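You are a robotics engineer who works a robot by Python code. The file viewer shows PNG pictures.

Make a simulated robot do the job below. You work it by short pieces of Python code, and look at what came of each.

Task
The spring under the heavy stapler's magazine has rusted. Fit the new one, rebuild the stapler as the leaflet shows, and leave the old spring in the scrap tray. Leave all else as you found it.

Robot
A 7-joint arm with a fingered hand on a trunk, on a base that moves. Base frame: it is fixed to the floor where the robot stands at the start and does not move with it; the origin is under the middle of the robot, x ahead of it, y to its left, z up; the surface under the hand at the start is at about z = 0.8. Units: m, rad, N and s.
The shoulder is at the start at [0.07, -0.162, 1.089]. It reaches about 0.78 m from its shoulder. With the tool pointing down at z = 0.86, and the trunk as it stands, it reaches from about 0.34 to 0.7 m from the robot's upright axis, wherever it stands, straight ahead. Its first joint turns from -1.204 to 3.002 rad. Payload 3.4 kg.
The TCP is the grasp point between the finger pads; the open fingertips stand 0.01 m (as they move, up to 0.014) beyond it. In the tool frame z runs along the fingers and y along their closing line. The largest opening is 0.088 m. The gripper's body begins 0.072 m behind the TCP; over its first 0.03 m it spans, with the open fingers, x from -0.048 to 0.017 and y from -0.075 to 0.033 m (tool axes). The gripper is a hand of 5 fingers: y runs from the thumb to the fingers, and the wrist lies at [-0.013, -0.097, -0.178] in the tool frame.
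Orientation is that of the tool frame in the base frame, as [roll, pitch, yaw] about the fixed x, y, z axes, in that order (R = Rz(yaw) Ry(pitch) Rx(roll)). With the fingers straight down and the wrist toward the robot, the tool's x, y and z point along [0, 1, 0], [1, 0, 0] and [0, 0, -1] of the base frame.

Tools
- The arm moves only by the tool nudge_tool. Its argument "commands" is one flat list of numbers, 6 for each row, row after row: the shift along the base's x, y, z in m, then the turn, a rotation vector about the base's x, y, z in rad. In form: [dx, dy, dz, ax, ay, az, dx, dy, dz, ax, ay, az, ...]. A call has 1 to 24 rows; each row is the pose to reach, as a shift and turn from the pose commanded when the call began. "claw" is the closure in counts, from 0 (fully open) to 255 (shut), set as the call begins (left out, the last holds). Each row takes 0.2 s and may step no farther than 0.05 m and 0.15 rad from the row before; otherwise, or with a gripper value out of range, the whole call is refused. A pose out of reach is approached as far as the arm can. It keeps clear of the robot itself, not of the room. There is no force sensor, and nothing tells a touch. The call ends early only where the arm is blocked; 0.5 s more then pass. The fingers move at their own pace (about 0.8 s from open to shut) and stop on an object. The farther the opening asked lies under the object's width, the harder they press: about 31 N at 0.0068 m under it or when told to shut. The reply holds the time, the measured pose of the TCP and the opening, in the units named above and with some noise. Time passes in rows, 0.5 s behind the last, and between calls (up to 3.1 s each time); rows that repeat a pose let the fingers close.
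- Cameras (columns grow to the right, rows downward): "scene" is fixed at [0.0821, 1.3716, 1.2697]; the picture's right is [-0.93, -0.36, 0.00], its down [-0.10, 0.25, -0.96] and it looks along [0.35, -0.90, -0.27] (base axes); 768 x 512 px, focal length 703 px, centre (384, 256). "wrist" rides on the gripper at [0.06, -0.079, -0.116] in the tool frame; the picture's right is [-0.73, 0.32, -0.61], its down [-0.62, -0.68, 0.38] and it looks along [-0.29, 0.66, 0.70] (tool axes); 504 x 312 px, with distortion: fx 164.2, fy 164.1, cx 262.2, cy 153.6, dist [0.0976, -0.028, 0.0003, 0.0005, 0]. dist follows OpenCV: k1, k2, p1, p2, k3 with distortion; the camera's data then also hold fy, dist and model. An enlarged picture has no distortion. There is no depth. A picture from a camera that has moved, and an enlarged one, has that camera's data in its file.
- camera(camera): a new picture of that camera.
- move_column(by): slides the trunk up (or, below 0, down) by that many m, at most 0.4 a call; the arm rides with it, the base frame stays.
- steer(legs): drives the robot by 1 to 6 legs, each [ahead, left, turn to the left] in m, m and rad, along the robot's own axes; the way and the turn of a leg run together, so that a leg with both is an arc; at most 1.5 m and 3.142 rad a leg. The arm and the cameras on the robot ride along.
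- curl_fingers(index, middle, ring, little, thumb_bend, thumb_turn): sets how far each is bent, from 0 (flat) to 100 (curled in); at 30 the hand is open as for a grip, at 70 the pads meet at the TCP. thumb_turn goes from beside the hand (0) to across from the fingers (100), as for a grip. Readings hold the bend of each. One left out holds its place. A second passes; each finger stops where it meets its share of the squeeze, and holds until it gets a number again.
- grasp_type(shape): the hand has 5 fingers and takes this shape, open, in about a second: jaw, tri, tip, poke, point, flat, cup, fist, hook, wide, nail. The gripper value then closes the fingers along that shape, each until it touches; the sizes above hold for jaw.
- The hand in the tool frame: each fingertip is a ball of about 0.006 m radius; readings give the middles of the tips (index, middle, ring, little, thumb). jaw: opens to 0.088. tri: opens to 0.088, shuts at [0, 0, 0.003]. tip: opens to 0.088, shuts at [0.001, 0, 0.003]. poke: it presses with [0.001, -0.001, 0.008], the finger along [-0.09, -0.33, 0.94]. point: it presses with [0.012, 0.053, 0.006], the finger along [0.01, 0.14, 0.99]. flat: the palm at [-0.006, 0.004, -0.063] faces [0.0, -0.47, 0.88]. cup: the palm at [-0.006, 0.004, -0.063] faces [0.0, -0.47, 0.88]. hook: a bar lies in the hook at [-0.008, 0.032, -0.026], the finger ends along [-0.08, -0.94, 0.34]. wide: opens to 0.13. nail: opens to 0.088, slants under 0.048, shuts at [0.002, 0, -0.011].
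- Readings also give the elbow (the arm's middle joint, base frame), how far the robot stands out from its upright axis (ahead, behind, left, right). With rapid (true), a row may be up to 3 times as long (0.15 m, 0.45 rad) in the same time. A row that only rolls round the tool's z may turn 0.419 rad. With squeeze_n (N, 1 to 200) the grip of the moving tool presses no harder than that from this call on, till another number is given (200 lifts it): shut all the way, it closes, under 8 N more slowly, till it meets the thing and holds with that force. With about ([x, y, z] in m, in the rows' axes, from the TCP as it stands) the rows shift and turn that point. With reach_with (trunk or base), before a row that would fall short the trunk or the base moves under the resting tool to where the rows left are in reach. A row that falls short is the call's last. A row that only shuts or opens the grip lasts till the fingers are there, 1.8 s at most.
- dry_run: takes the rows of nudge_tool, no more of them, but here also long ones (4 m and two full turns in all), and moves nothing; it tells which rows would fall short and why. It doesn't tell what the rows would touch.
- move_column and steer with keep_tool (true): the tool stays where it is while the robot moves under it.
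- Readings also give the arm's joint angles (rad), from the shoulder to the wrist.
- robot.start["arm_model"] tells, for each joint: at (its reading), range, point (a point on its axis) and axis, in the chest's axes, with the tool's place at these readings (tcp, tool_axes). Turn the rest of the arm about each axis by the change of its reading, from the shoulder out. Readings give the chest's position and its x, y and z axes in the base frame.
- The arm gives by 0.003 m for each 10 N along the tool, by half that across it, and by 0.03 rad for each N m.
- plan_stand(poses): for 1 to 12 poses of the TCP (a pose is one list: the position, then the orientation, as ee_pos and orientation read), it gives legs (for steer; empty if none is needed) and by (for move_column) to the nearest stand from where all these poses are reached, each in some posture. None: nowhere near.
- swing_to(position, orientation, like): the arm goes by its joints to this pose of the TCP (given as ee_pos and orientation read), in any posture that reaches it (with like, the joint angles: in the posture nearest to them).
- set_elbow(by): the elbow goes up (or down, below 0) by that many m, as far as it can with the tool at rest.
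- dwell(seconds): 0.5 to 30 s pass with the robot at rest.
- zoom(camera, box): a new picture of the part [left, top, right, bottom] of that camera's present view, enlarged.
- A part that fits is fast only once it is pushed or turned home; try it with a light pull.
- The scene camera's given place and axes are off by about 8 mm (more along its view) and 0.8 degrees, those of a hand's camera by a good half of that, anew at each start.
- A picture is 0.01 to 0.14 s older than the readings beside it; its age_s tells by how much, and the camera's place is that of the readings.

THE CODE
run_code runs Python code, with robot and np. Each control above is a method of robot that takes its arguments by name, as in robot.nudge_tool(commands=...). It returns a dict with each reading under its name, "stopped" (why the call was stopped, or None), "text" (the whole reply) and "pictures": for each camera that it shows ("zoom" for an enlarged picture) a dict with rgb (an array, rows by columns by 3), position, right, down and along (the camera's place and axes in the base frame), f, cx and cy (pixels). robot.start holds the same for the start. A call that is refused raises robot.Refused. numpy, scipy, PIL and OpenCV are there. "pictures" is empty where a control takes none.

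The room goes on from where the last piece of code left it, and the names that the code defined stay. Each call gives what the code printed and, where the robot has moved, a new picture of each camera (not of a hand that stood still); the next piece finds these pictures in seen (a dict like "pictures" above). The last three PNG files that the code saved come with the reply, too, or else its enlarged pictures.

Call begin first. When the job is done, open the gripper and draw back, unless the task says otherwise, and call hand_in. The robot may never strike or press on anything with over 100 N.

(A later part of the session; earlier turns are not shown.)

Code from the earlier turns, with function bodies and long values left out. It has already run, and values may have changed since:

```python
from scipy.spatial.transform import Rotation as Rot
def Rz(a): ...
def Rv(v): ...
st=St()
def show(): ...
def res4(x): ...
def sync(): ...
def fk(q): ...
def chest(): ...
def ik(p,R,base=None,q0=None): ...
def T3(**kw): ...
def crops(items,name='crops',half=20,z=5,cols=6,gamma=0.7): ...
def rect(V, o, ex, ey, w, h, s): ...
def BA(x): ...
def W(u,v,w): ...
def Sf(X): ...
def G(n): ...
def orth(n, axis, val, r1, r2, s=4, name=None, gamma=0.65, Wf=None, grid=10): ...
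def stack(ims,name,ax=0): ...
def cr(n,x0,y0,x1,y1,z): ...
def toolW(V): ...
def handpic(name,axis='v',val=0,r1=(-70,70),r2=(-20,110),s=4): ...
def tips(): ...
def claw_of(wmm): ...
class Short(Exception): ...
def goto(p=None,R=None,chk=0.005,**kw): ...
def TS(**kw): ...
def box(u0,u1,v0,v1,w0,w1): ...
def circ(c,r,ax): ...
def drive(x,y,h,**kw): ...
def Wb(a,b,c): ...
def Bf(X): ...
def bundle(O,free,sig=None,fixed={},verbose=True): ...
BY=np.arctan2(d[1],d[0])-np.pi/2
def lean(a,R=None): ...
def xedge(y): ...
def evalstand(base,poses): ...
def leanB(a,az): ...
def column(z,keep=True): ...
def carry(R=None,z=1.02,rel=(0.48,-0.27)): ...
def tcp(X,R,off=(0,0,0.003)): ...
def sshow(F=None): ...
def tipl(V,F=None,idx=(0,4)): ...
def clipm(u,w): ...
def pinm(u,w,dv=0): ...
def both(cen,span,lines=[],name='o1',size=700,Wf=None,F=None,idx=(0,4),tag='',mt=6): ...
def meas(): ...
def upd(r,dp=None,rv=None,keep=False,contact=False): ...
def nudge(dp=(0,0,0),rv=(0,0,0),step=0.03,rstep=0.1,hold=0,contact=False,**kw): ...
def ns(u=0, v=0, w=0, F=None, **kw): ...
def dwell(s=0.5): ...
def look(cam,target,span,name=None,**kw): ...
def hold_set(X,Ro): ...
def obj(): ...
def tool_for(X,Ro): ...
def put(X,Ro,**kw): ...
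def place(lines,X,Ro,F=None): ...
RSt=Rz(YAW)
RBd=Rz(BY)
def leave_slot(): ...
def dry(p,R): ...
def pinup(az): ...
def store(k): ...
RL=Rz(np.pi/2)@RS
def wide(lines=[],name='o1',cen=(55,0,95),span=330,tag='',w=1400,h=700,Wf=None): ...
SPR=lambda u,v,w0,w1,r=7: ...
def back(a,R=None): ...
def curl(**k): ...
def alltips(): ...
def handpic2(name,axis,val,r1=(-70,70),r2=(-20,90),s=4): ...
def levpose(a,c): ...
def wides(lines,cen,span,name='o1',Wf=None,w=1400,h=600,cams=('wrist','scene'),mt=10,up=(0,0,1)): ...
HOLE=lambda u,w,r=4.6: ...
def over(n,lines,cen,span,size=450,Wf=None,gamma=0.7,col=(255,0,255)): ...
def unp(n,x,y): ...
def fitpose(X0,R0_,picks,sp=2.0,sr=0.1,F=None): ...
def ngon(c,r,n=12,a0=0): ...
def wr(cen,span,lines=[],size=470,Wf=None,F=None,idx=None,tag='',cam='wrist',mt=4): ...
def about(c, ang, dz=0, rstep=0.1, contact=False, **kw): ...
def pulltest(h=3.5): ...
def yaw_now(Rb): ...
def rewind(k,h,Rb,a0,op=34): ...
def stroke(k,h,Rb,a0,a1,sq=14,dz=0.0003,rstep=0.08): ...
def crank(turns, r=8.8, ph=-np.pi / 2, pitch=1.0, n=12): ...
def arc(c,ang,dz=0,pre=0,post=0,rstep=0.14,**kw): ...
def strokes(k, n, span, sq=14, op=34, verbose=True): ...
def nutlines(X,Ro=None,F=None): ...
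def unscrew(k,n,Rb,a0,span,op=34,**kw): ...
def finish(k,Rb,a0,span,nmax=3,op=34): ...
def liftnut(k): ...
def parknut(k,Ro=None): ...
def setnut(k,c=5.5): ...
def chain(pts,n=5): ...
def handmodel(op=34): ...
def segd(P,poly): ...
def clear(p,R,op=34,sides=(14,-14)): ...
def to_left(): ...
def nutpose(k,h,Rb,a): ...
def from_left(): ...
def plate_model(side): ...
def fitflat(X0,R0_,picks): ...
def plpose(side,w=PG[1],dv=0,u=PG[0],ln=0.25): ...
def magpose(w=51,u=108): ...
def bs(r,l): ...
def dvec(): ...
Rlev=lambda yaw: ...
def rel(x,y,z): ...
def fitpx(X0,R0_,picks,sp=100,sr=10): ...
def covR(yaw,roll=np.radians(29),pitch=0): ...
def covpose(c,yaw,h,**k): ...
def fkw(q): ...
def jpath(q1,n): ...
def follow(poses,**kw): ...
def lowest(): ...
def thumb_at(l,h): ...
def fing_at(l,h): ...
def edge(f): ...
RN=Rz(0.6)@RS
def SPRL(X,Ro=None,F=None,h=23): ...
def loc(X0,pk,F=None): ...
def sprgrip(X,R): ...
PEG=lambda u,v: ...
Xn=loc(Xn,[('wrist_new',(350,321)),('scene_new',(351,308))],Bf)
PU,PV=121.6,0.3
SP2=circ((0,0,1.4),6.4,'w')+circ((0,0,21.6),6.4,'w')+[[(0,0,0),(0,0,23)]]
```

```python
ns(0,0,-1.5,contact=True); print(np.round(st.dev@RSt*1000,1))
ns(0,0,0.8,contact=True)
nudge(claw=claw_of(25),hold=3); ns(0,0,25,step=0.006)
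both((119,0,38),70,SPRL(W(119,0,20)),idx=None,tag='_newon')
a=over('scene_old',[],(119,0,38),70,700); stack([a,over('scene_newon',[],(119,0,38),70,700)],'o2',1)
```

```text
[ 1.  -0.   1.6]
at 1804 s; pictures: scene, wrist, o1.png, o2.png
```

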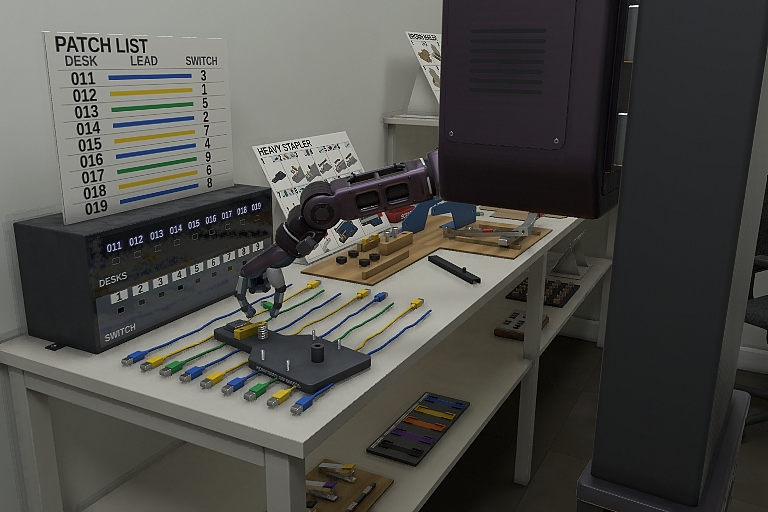

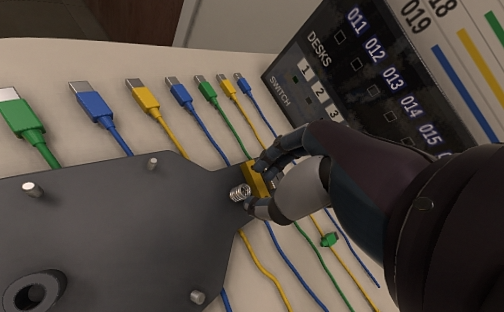

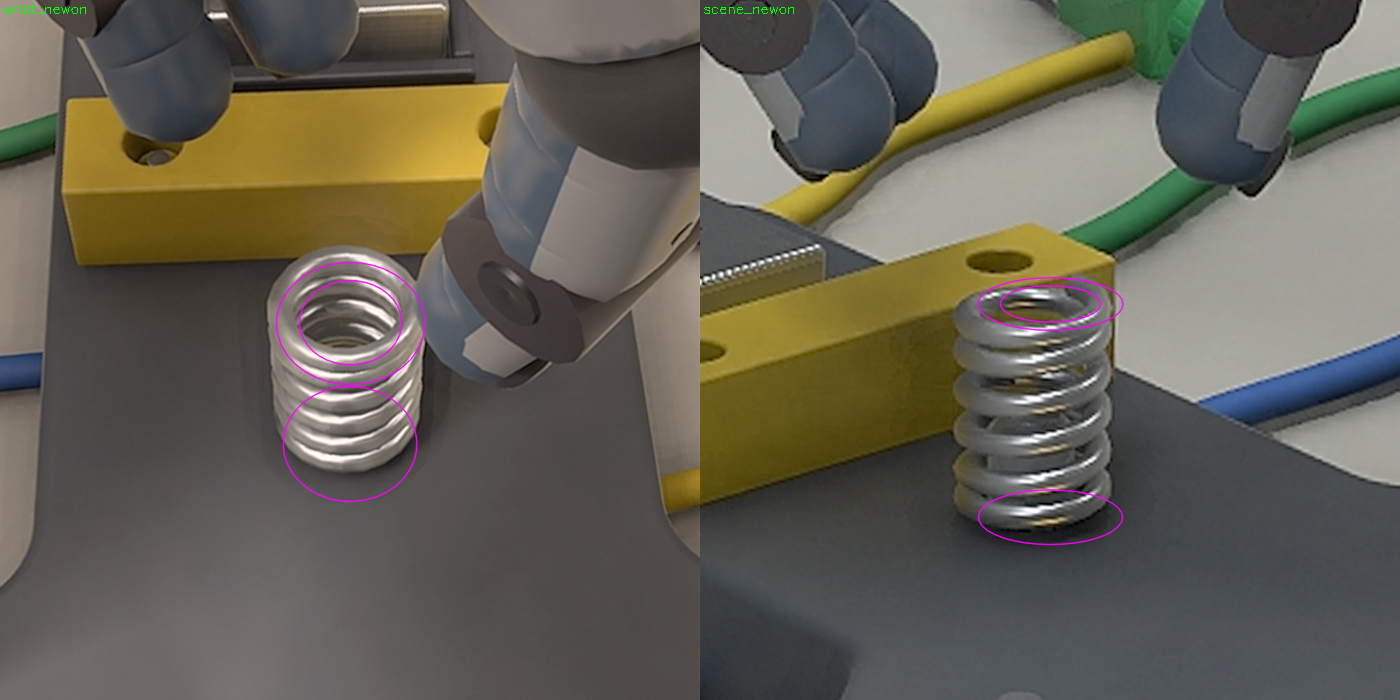

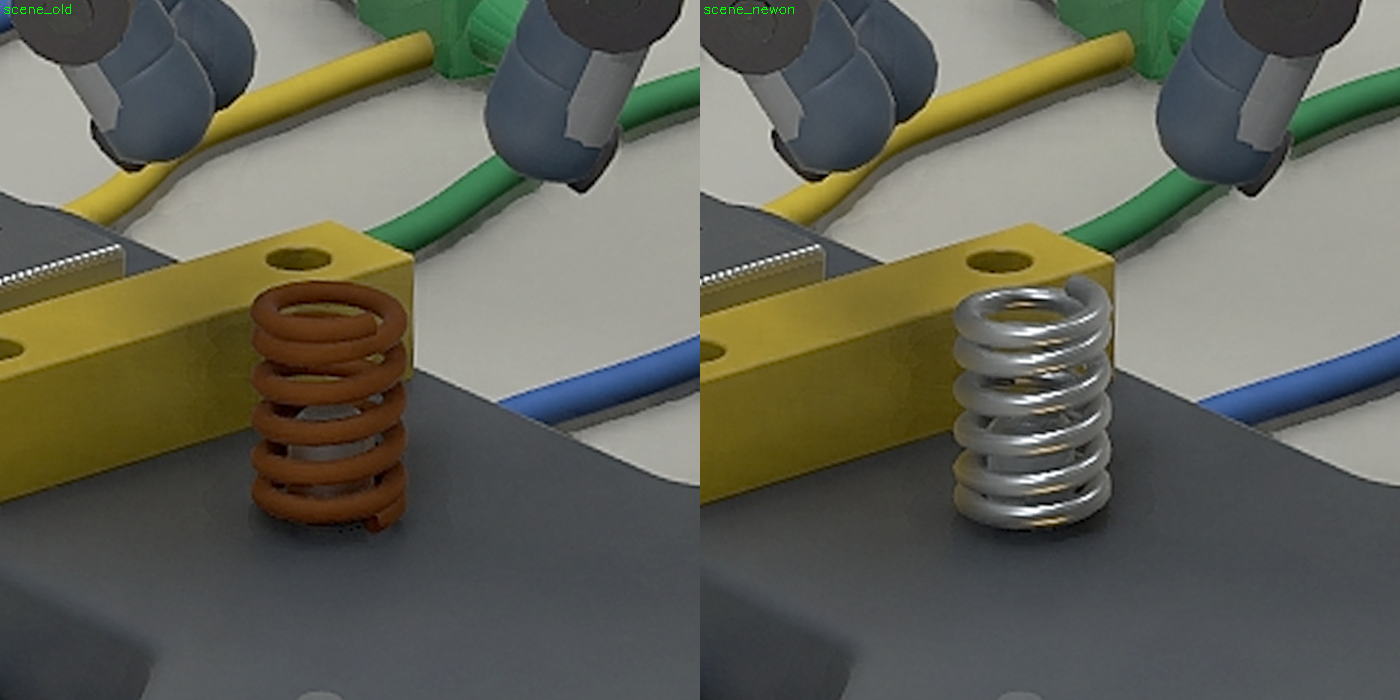

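```python
pk=[((-44,11,65),'FB2',(345,176)),((-20,11,65),'FB2',(473,202)),((-20,-11,65),'FB2',(461,317)),((-44,-11,65),'FB2',(328,292)),((-44,-11,43),'FB2',(318,325)),((-32.5,-11,53.7),'FB2',(388,321)),
((181,11,71.5),'FB2',(1333,368)),((195,11,71.5),'FB2',(1379,376)),((195,-11,71.5),'FB2',(1381,470)),((181,-11,71.5),'FB2',(1334,464)),
((181,11,71.5),'FB1',(1139,365)),((195,11,71.5),'FB1',(1196,370)),((195,-11,71.5),'FB1',(1193,468)),((181,-11,71.5),'FB1',(1135,464)),
((-44,11,65),'FB1s',(1183,127)),((-44,11,43),'FB1s',(1199,228)),((-32.5,11,53.7),'FB1s',(1136,180)),((195,11,43),'FB1s',(178,298)),((195,11,71.5),'FB1s',(160,174))]
Xm,Rm=fitpx(Wb(-250,-215,0),Rz(BY-0.05)@Rv(np.array([0,0.14,0])),pk)
print(Bf(Xm),np.degrees(Rot.from_matrix(RBd.T@Rm).as_euler('xyz')))
Wm=lambda u,v,w: Xm+Rm@np.array([u,v,w])/1000
for m in [(-44,0,43),(20,0,43),(100,11,43),(100,-11,43),(121,0,36),(195,0,43)]: print(m,Bf(Wm(*m)).round(1))
a=orth('FB1s','v',11,(-50,200),(25,80),s=5.5,Wf=Wm); b=orth('FB1s','v',6,(-50,200),(25,80),s=5.5,Wf=Wm); c=orth('FB2','w',59,(-50,200),(-25,25),s=5.5,Wf=Wm); d=orth('FB2','w',53,(-50,200),(-25,25),s=5.5,Wf=Wm)
stack([a,b,c,d],'o1')
```

```text
res [-0.2  0.4  0.3  0.4  0.1 -0.2  0.1  0.2 -0.3 -0.  -0.7 -0.1 -0.  -0.1 -0.   0.3  0.4 -0.4  0.4 -1.  -1.   0.4 -0.5  0.8 -0.2  0.2 -0.6 -0.2 -1.2
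 -0.4 -1.3 -0.1 -0.9  0.  -0.8 -0.5 -1.2 -0.8]
[-256.6279 -214.1701   -2.9321] [-0.6485  9.2268 -4.3116]
(-44, 0, 43) [-293.  -210.9   46.6]
(20, 0, 43) [-230.  -215.7   36.3]
(100, 11, 43) [-150.5 -210.7   23.4]
(100, -11, 43) [-152.1 -232.6   23.6]
(121, 0, 36) [-131.7 -223.2   13.2]
(195, 0, 43) [ -57.8 -228.7    8.2]
at 1804 s; pictures: o1.png
```

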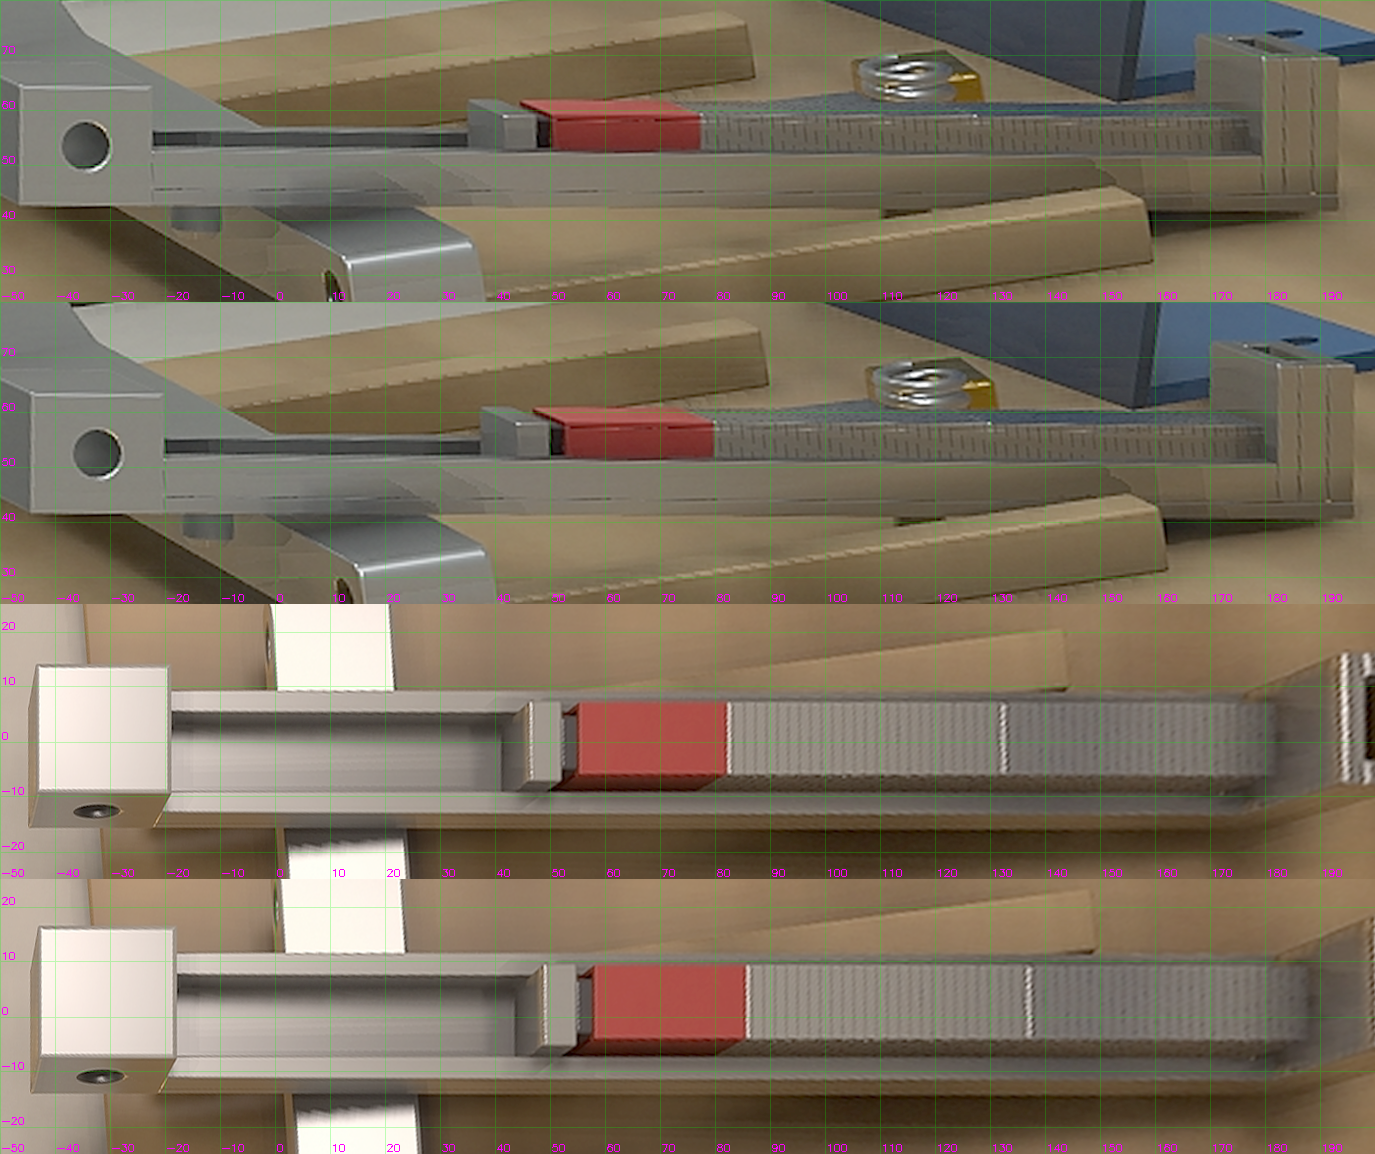

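```python
MG=box(-44,-20,-11,11,43,65)+box(-20,181,-11,11,43,53)+box(181,195,-11,11,43,71.5)+[[(55,6.5,59),(181,6.5,59),(181,-6.5,59),(55,-6.5,59),(55,6.5,59)]]+circ((-32.5,11,53.7),4.3,'v')+circ((-32.5,-11,53.7),4.3,'v')
Rgm=RSt.T@lean(-0.07,RL)     # tool in the magazine's frame
def mgrip(w,u=101): R=Rm@Rgm; return tcp(Wm(u,0,w),R,(0,-0.0003,0.0025)),R
ns(0,0,110,step=0.03); goto(rel(0.52,-0.15,1.03),RL); print(st.q)
drive(0.03,0.2,-0.05); drive(-0.075,-0.235,0.0); column(1.28)
nudge(claw=claw_of(33),hold=1)
p,R=mgrip(170); goto(p,R); p,R=mgrip(74); goto(p,R,step=0.015); show()
wides(place(MG,Xm,Rm,Bf),(-175,-220,35),330,name='o1',Wf=Wb,h=600)
```

```text
[ 1.115  0.803 -1.1    1.449  1.749 -1.241 -0.927]
t 1818.2 p [ 0.4706 -0.3898  0.8566] rpy [3.085, -0.161, 2.926] w 0.0319 q [ 0.976  0.384 -1.065  0.468  1.854 -1.25  -1.531] base [-0.0729, -0.2339, -0.001] chest z 1.287
at 1818 s; pictures: scene, wrist, o1.png
```

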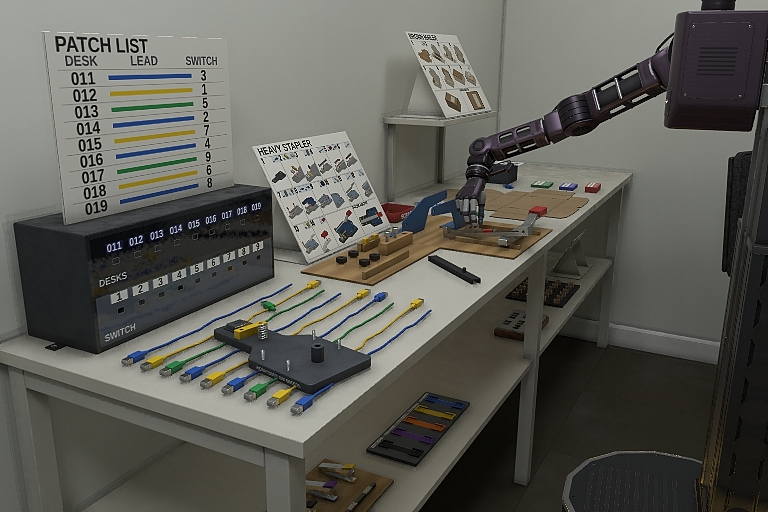

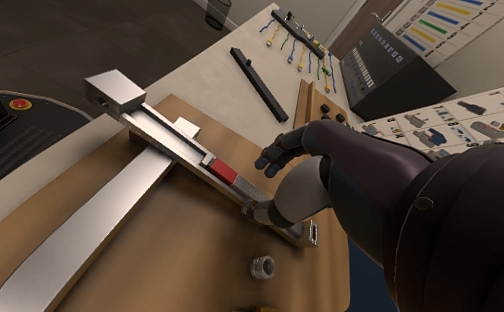

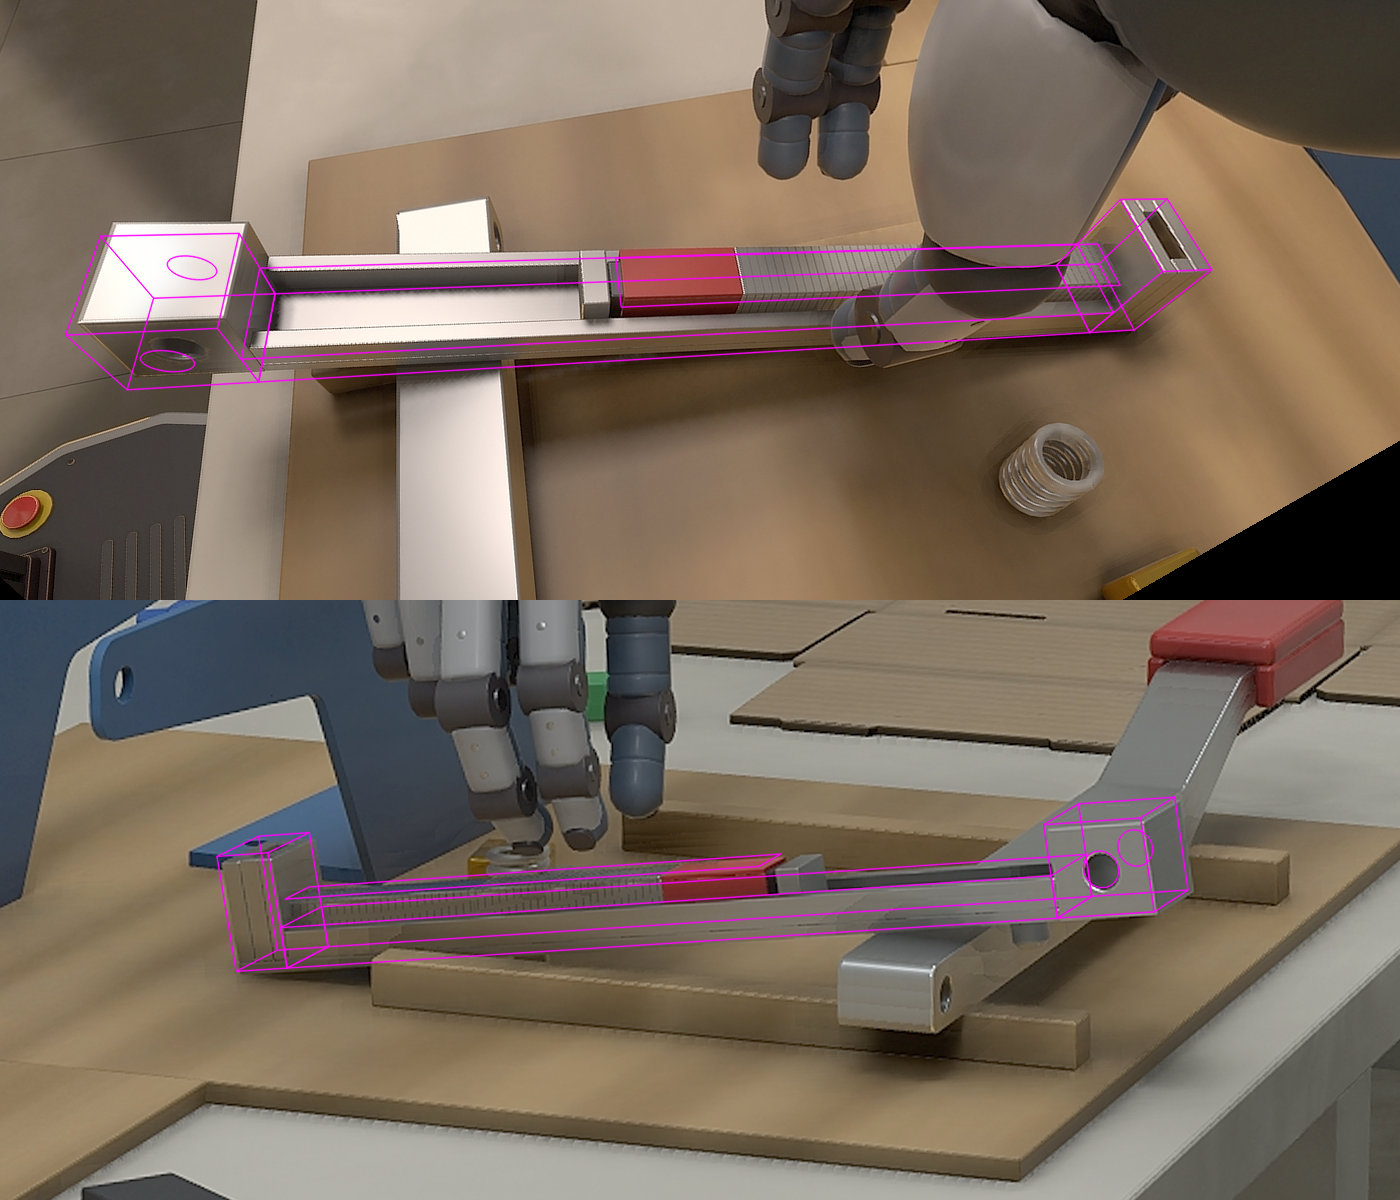

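```python
ns(0,0,25,step=0.012); drive(-0.02,-0.235,-0.05,keep_tool=True); upd(robot.set_elbow(by=0.03)); print(st.q)
p,R=mgrip(66); goto(p,R,step=0.012); print(st.q)
wides(place(MG,Xm,Rm,Bf),(-175,-220,35),330,name='o1',Wf=Wb,h=600)
```

```text
[ 1.059  0.663 -1.508  1.103  2.108 -0.972 -1.265]
[ 0.991  0.602 -1.477  0.984  2.114 -0.972 -1.354]
at 1823 s; pictures: scene, wrist, o1.png
```

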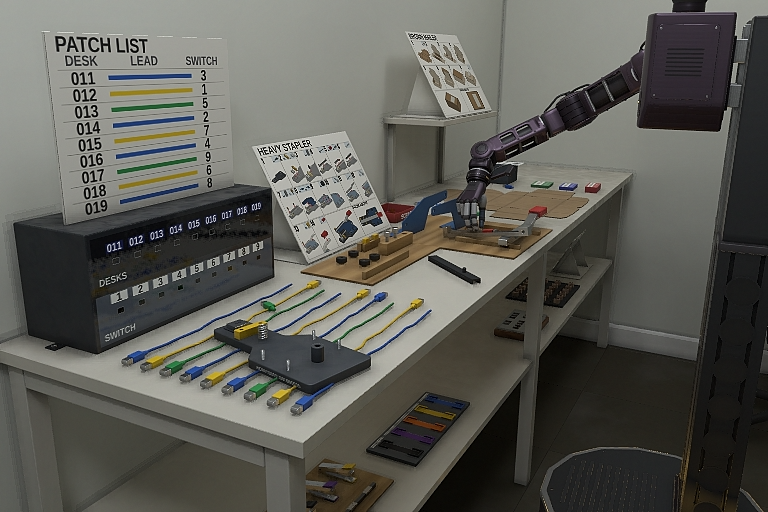

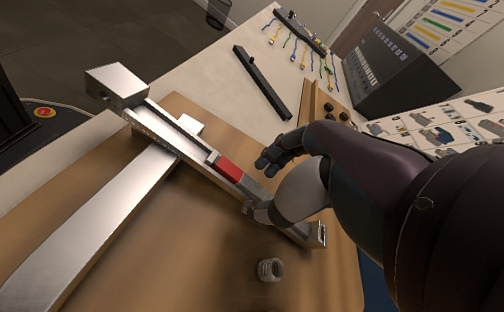

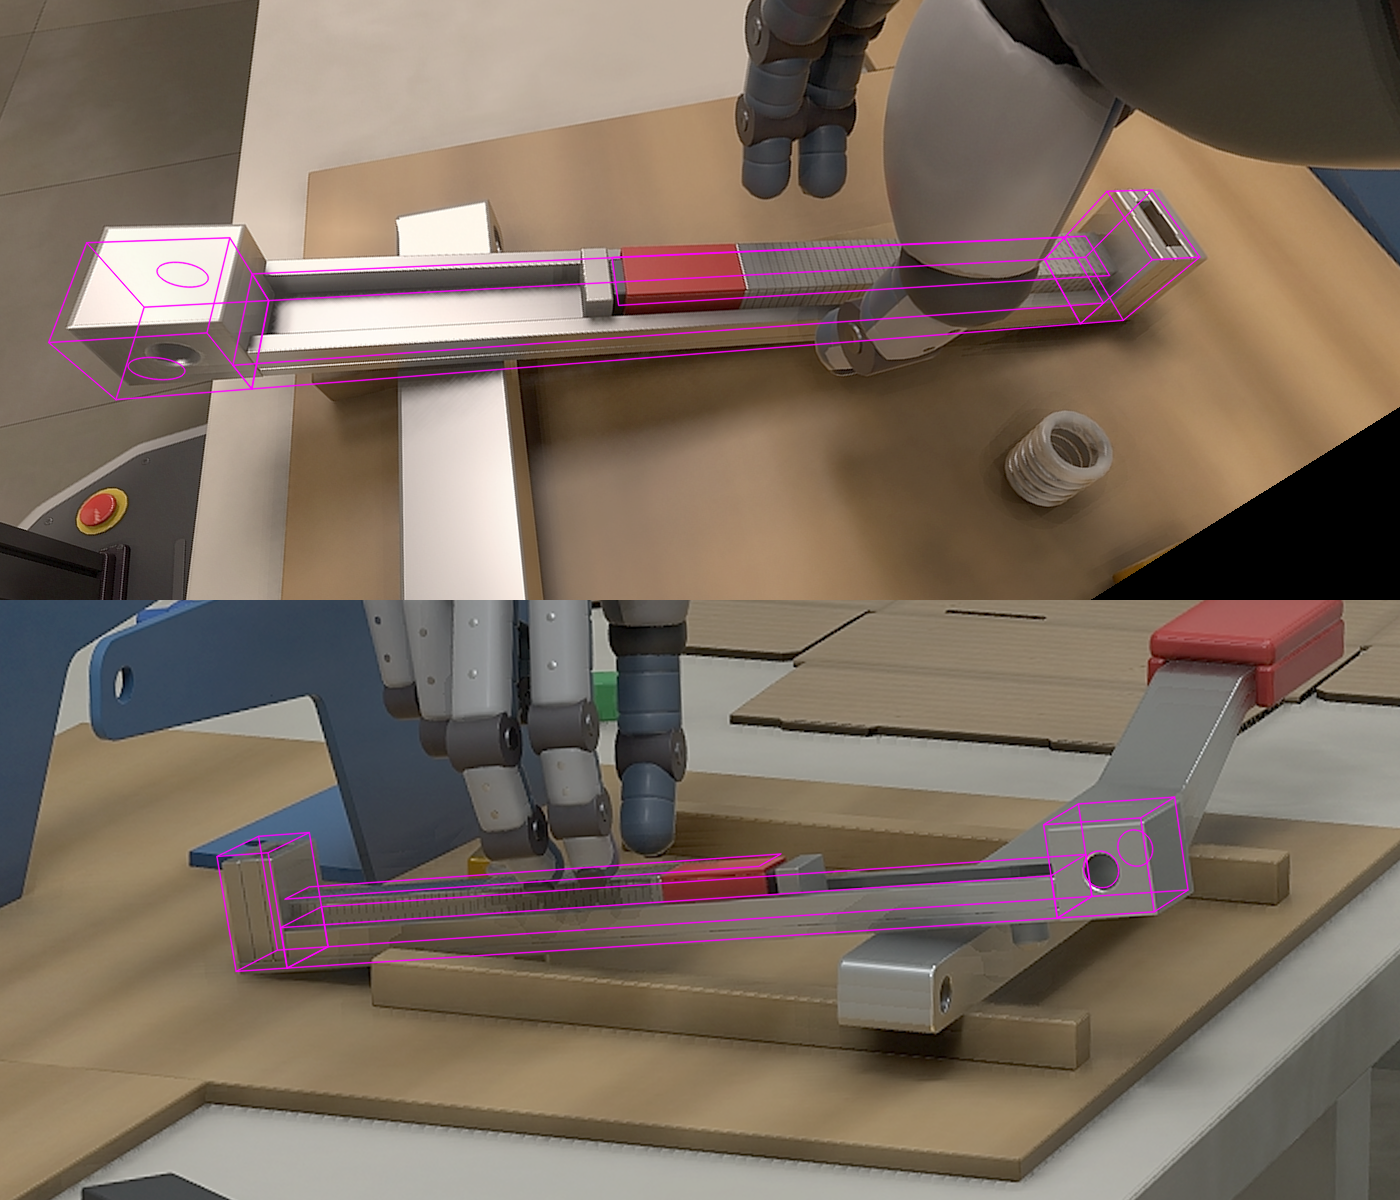

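```python
Xm=Xm+Rm@np.array([0.0018,0.0008,0])
p,R=mgrip(54); goto(p,R,step=0.004); p,R=mgrip(49); goto(p,R,step=0.0025,contact=True); print(st.dev@Rm*1000)
Fm=lambda X: Rm.T@(np.array(X)-Xm)*1000
sshow(Fm)
both((101,0,50),70,MG,idx=(0,1,4),Wf=Wm,F=Fm)
```

```text
[-0.3375 -0.2946  0.4091]
tcp [101.    0.1  51.5] idx [94.1 22.5 50.2] mid [108.   22.3  50.4] th [100.8 -22.6  47.5] w 31.9 q [ 0.96  0.56 -1.46  0.9   2.12 -0.98 -1.41]
at 1825 s; pictures: scene, wrist, o1.png
```

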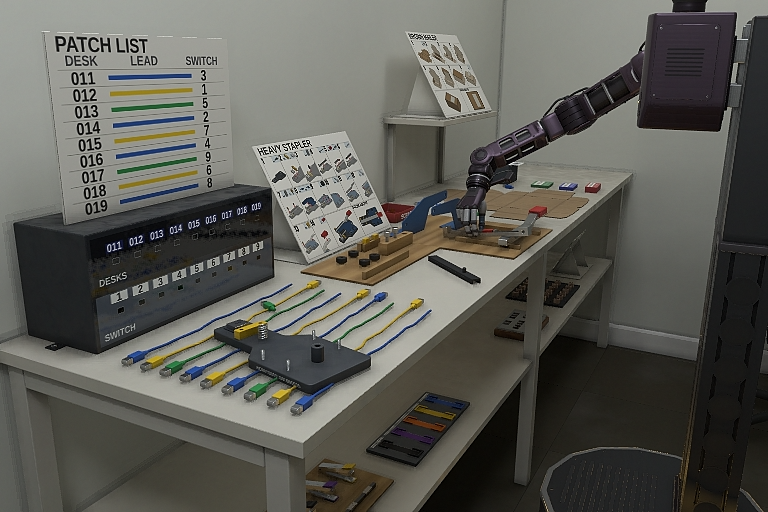

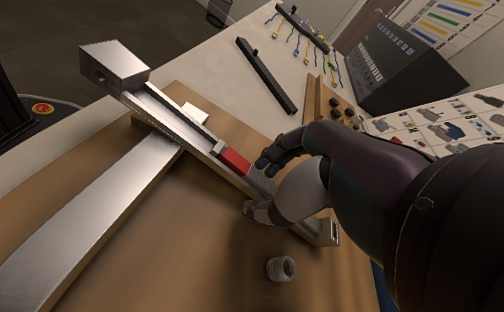

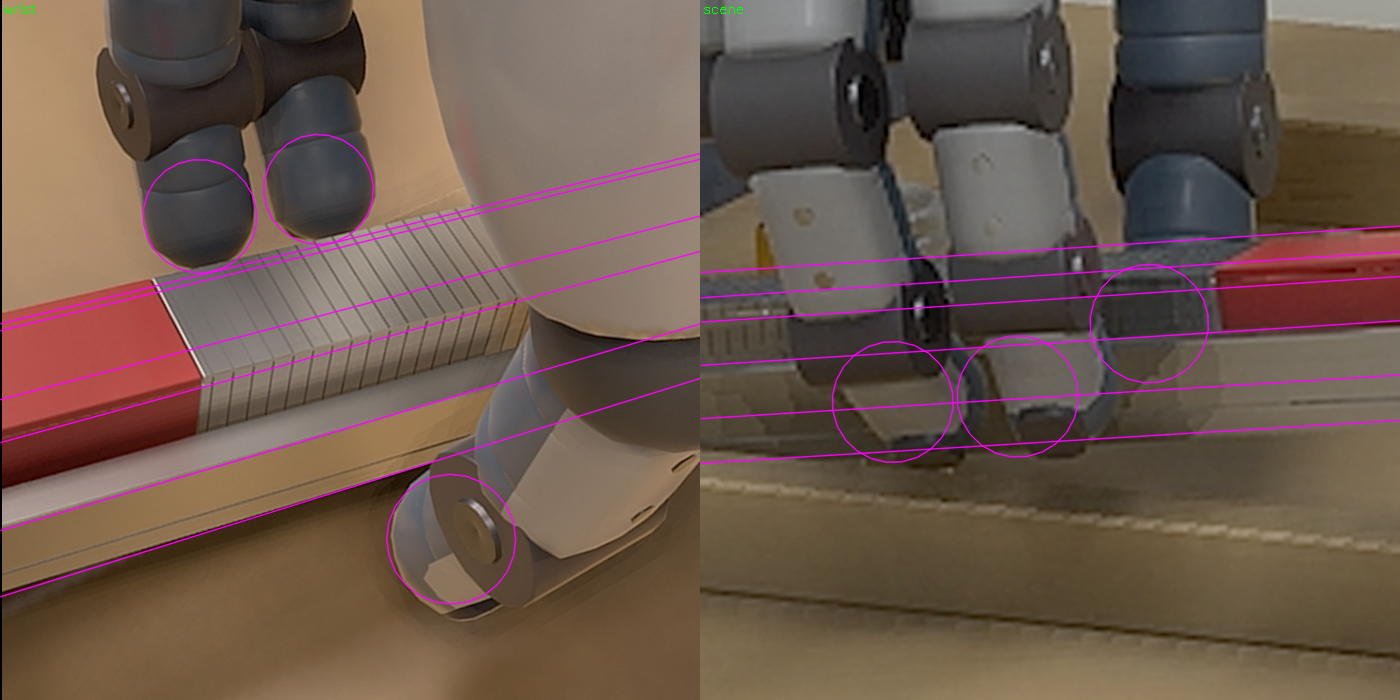

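```python
Xm=Xm+Rm@np.array([0,0,-0.0008])
p,R=mgrip(47.8,100.5); goto(p,R,step=0.002,contact=True); print(st.dev@Rm*1000)
nudge(claw=255,squeeze_n=24,hold=5,contact=True); print(np.round(st.dev@Rm*1000,1),st.w); sshow(Fm)
hold_set(Xm,Rm)
print('staple top in tool z',(st.R.T@(Wm(133,0,59)-st.pm))*1000)
bs(86,80); bs(85,78); bs(85,77)
both((110,0,52),80,MG,idx=(0,1,3,4),Wf=Wm,F=Fm)
```

```text
[-0.9349  1.0686 -0.7402]
[-1.2  0.6 -0.7] 0.0157
tcp [100.5   0.1  50.3] idx [93.6 14.8 48. ] mid [109.   13.7  47.3] th [100.7 -14.5  47.4] w 15.7 q [ 0.96  0.56 -1.46  0.9   2.12 -0.98 -1.41]
staple top in tool z [-33.6797  -0.0498  -9.3868]
(86, 80) [-20.9  -8.6 -42.1] [-28.4  -6.6 -46.6] [63.0, 63.0, 93.0, 92.0, 60.0, 100.0] [-1.1  0.7 -0.4]
(85, 78) [-19.9 -12.8 -31.1] [-29.1  -9.1 -36.9] [63.0, 63.0, 87.0, 87.0, 60.0, 100.0] [-1.1  0.6 -0.4]
(85, 77) [-20.  -14.  -26.5] [-29.6  -8.1 -26.7] [63.0, 63.0, 85.0, 82.0, 60.0, 100.0] [-1.1  0.6 -0.4]
at 1830 s; pictures: scene, wrist, o1.png
```

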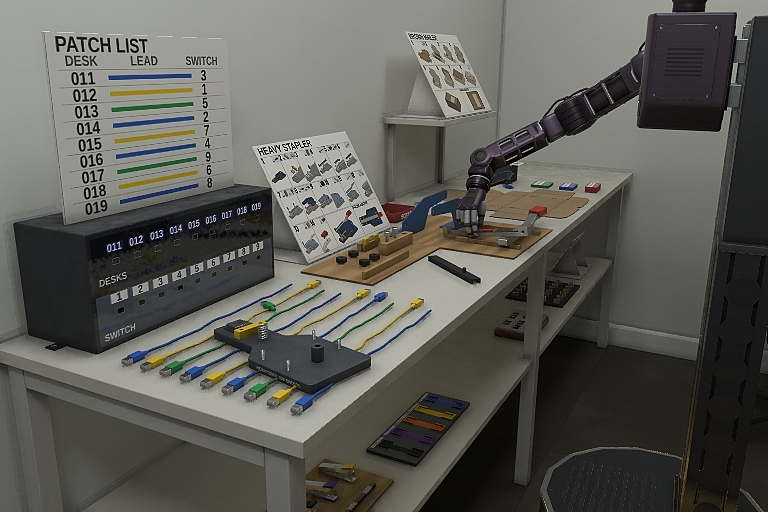

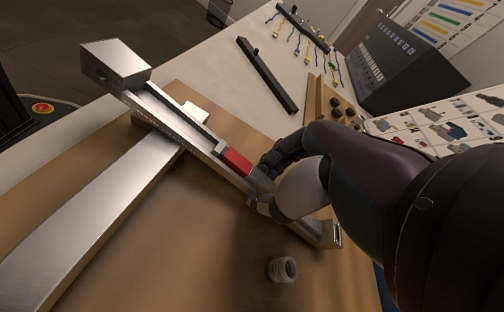

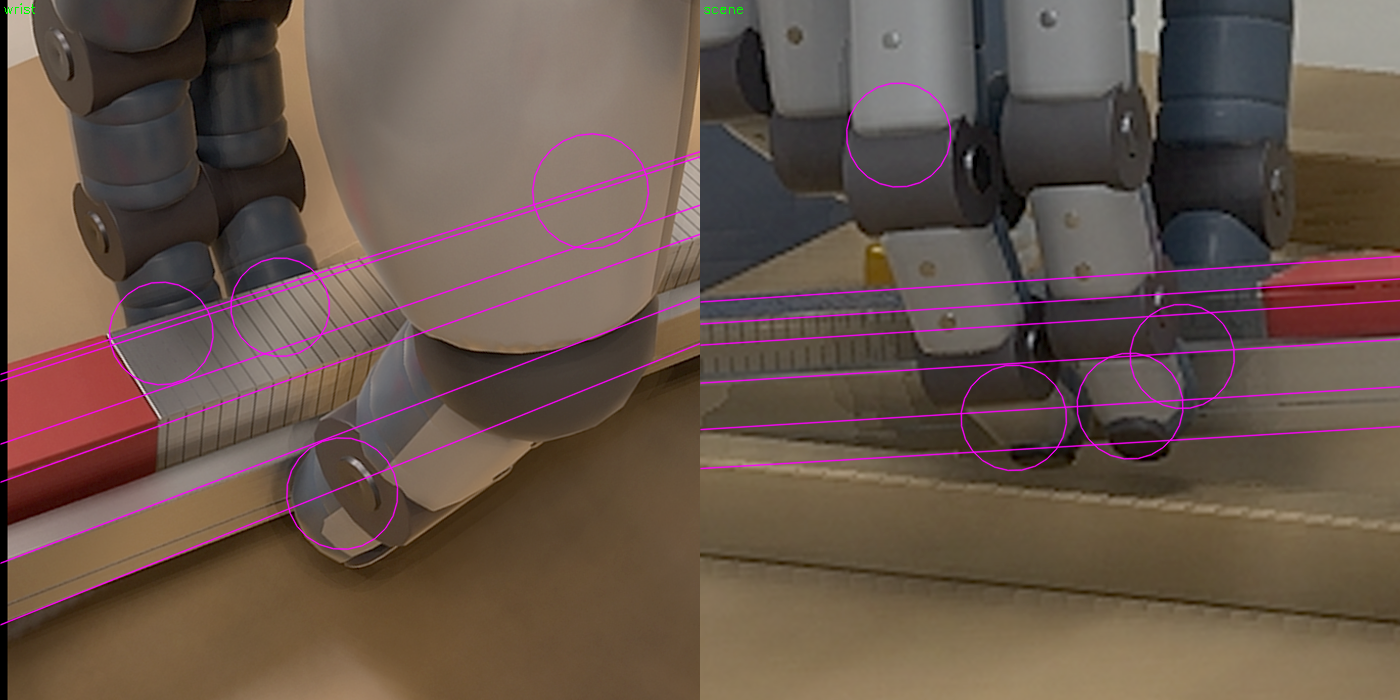

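```python
bs(85,76); bs(85,75)
t_hold=st.r['time_s']
ns(0,0,6,step=0.003,contact=True); print(np.round(st.dev@Rm*1000,1),st.w)
ns(0,0,14,step=0.005)
X,Ro=obj(); g=X+Ro@np.array([0.1,0,0.047]); Rl=Rz(np.arctan2(Ro[1,0],Ro[0,0]))
put(g+[0,0,0.018]-Rl@np.array([0.1,0,0.047]),Rl,rstep=0.04); alltips()
wides(place(MG,*obj(),Bf),tuple(Bf(obj()[0]+obj()[1]@np.array([.07,0,.05]))),330,name='o1',Wf=Wb,h=600); print(st.q)
```

```text
(85, 76) [-19.9 -14.2 -27.6] [-32.1  -3.4 -18.8] [63.0, 63.0, 85.0, 77.0, 60.0, 100.0] [-1.1  0.7 -0.4]
(85, 75) [-19.9 -14.2 -27.6] [-32.1  -1.  -15.9] [62.0, 62.0, 85.0, 75.0, 60.0, 100.0] [-1.1  0.6 -0.3]
[-1.5  0.9 -1.6] 0.0153
[[6.9, 14.5, 3.3], [-8.2, 13.8, 3.1], [-19.9, -14.2, -27.6], [-32.1, -1.0, -15.9], [-0.2, -14.8, 1.9]] [62.0, 63.0, 85.0, 75.0, 60.0, 100.0]
[ 0.997  0.733 -1.492  1.265  1.995 -0.775 -1.272]
at 1835 s; pictures: scene, wrist, o1.png
```

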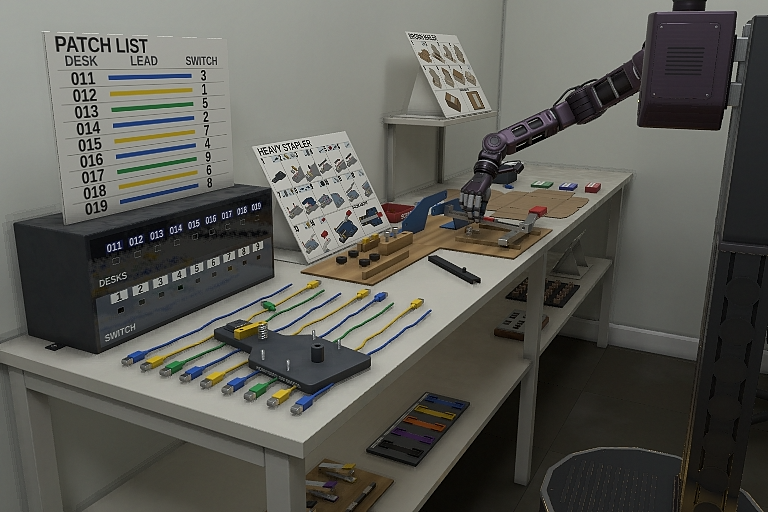

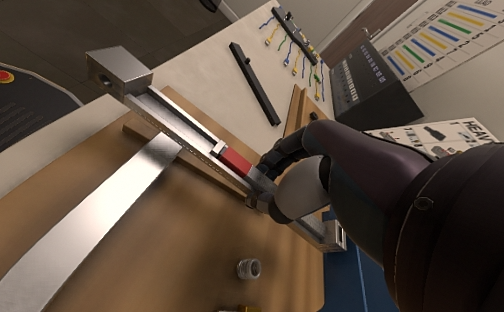

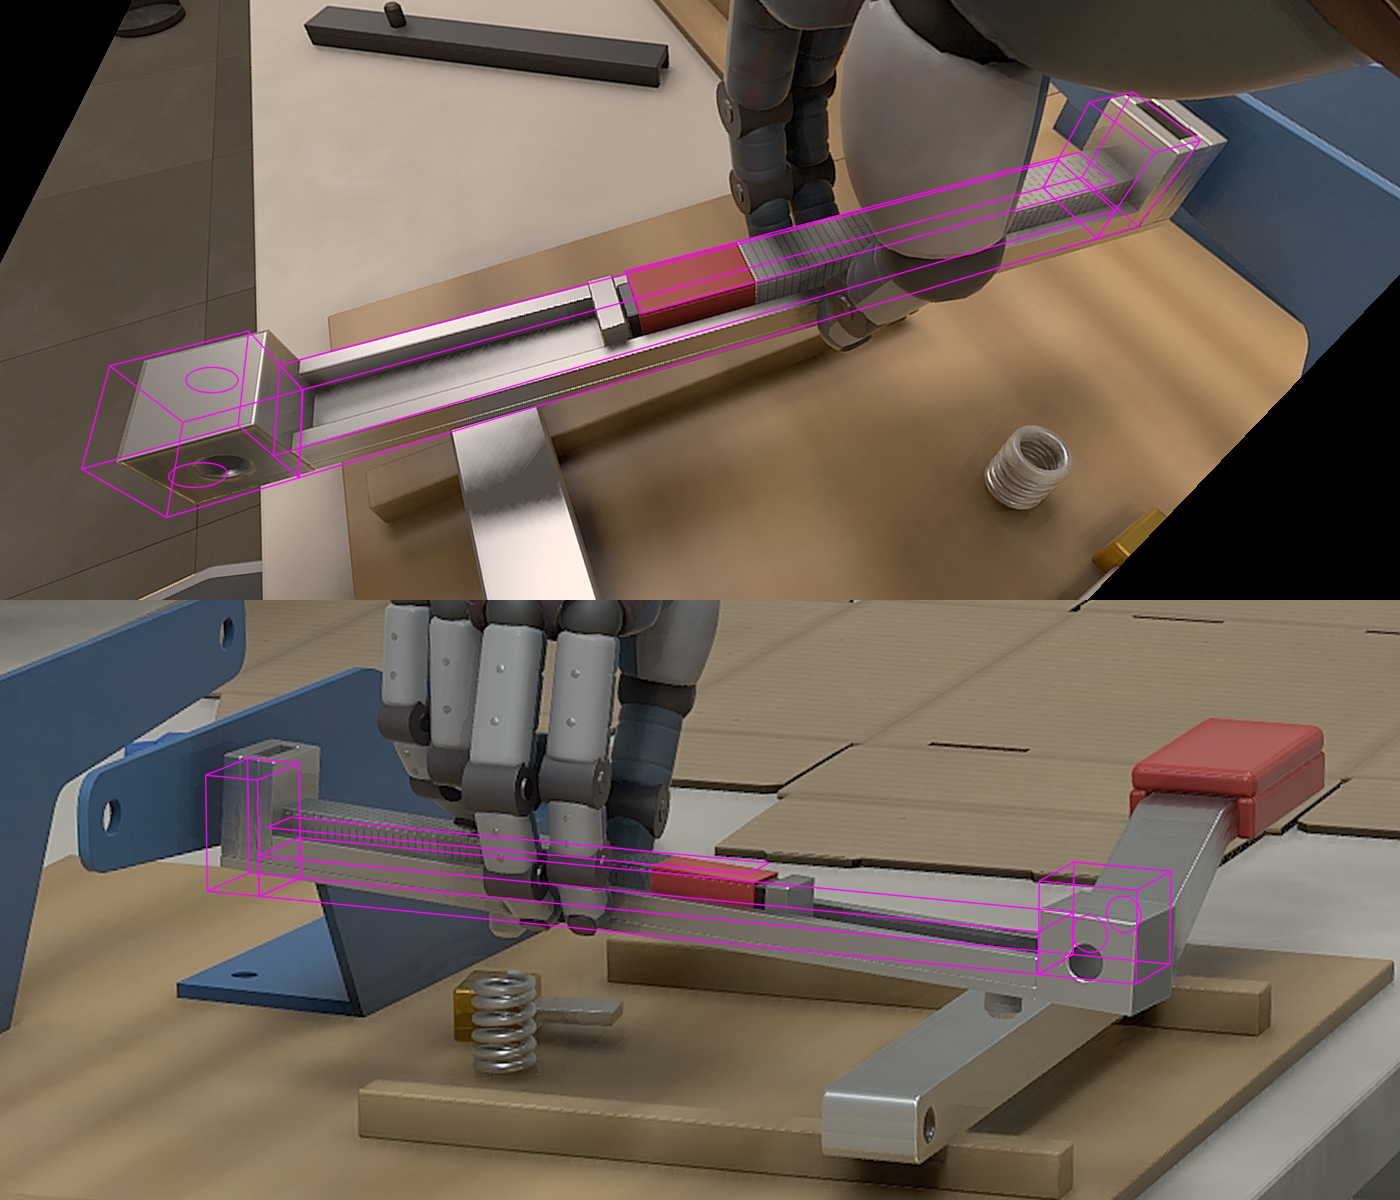

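```python
X,Ro=obj(); g=X+Ro@np.array([0.1,0,0.047]); Ro2=Rv(Ro[:,1]*-0.058)@Ro; hold_set(g-Ro2@np.array([0.1,0,0.047]),Ro2)
put(g+Rz(BY)@np.array([-0.025,0,0.018])-Ro@np.array([0.1,0,0.047]),Ro,rstep=0.03)
drive(0.125,0.63,-0.14); print(Sf(obj()[0]),st.w,st.q)
put(W(0,0,32),RSt,step=0.02,rstep=0.04); put(W(0,0,17),RSt,step=0.008); print(st.q,st.r['time_s']-t_hold); alltips()
PEGS=circ((-8.3,0,35),4.3,'w')+circ((121.4,0,35),4.3,'w')
SOCK=circ((-8,0.3,43),5,'w')+circ((121.3,0.3,43),5,'w')
wides(place(MG+PEGS,*obj())+SOCK,(72,0,62),320,name='o1',h=650,mt=8)
```

```text
[-44.5061  -5.4961  34.9982] 0.0155 [ 1.019  0.801 -1.513  1.403  1.969 -0.789 -1.154]
[ 0.997  0.665 -1.436  1.1    2.028 -0.878 -1.295] 11.099999999999909
[[5.6, 15.1, 4.0], [-6.0, 13.9, 3.6], [-19.9, -14.2, -27.6], [-33.5, -0.2, -15.6], [-0.2, -14.8, 1.9]] [62.0, 62.0, 85.0, 75.0, 60.0, 100.0]
at 1843 s; pictures: scene, wrist, o1.png
```

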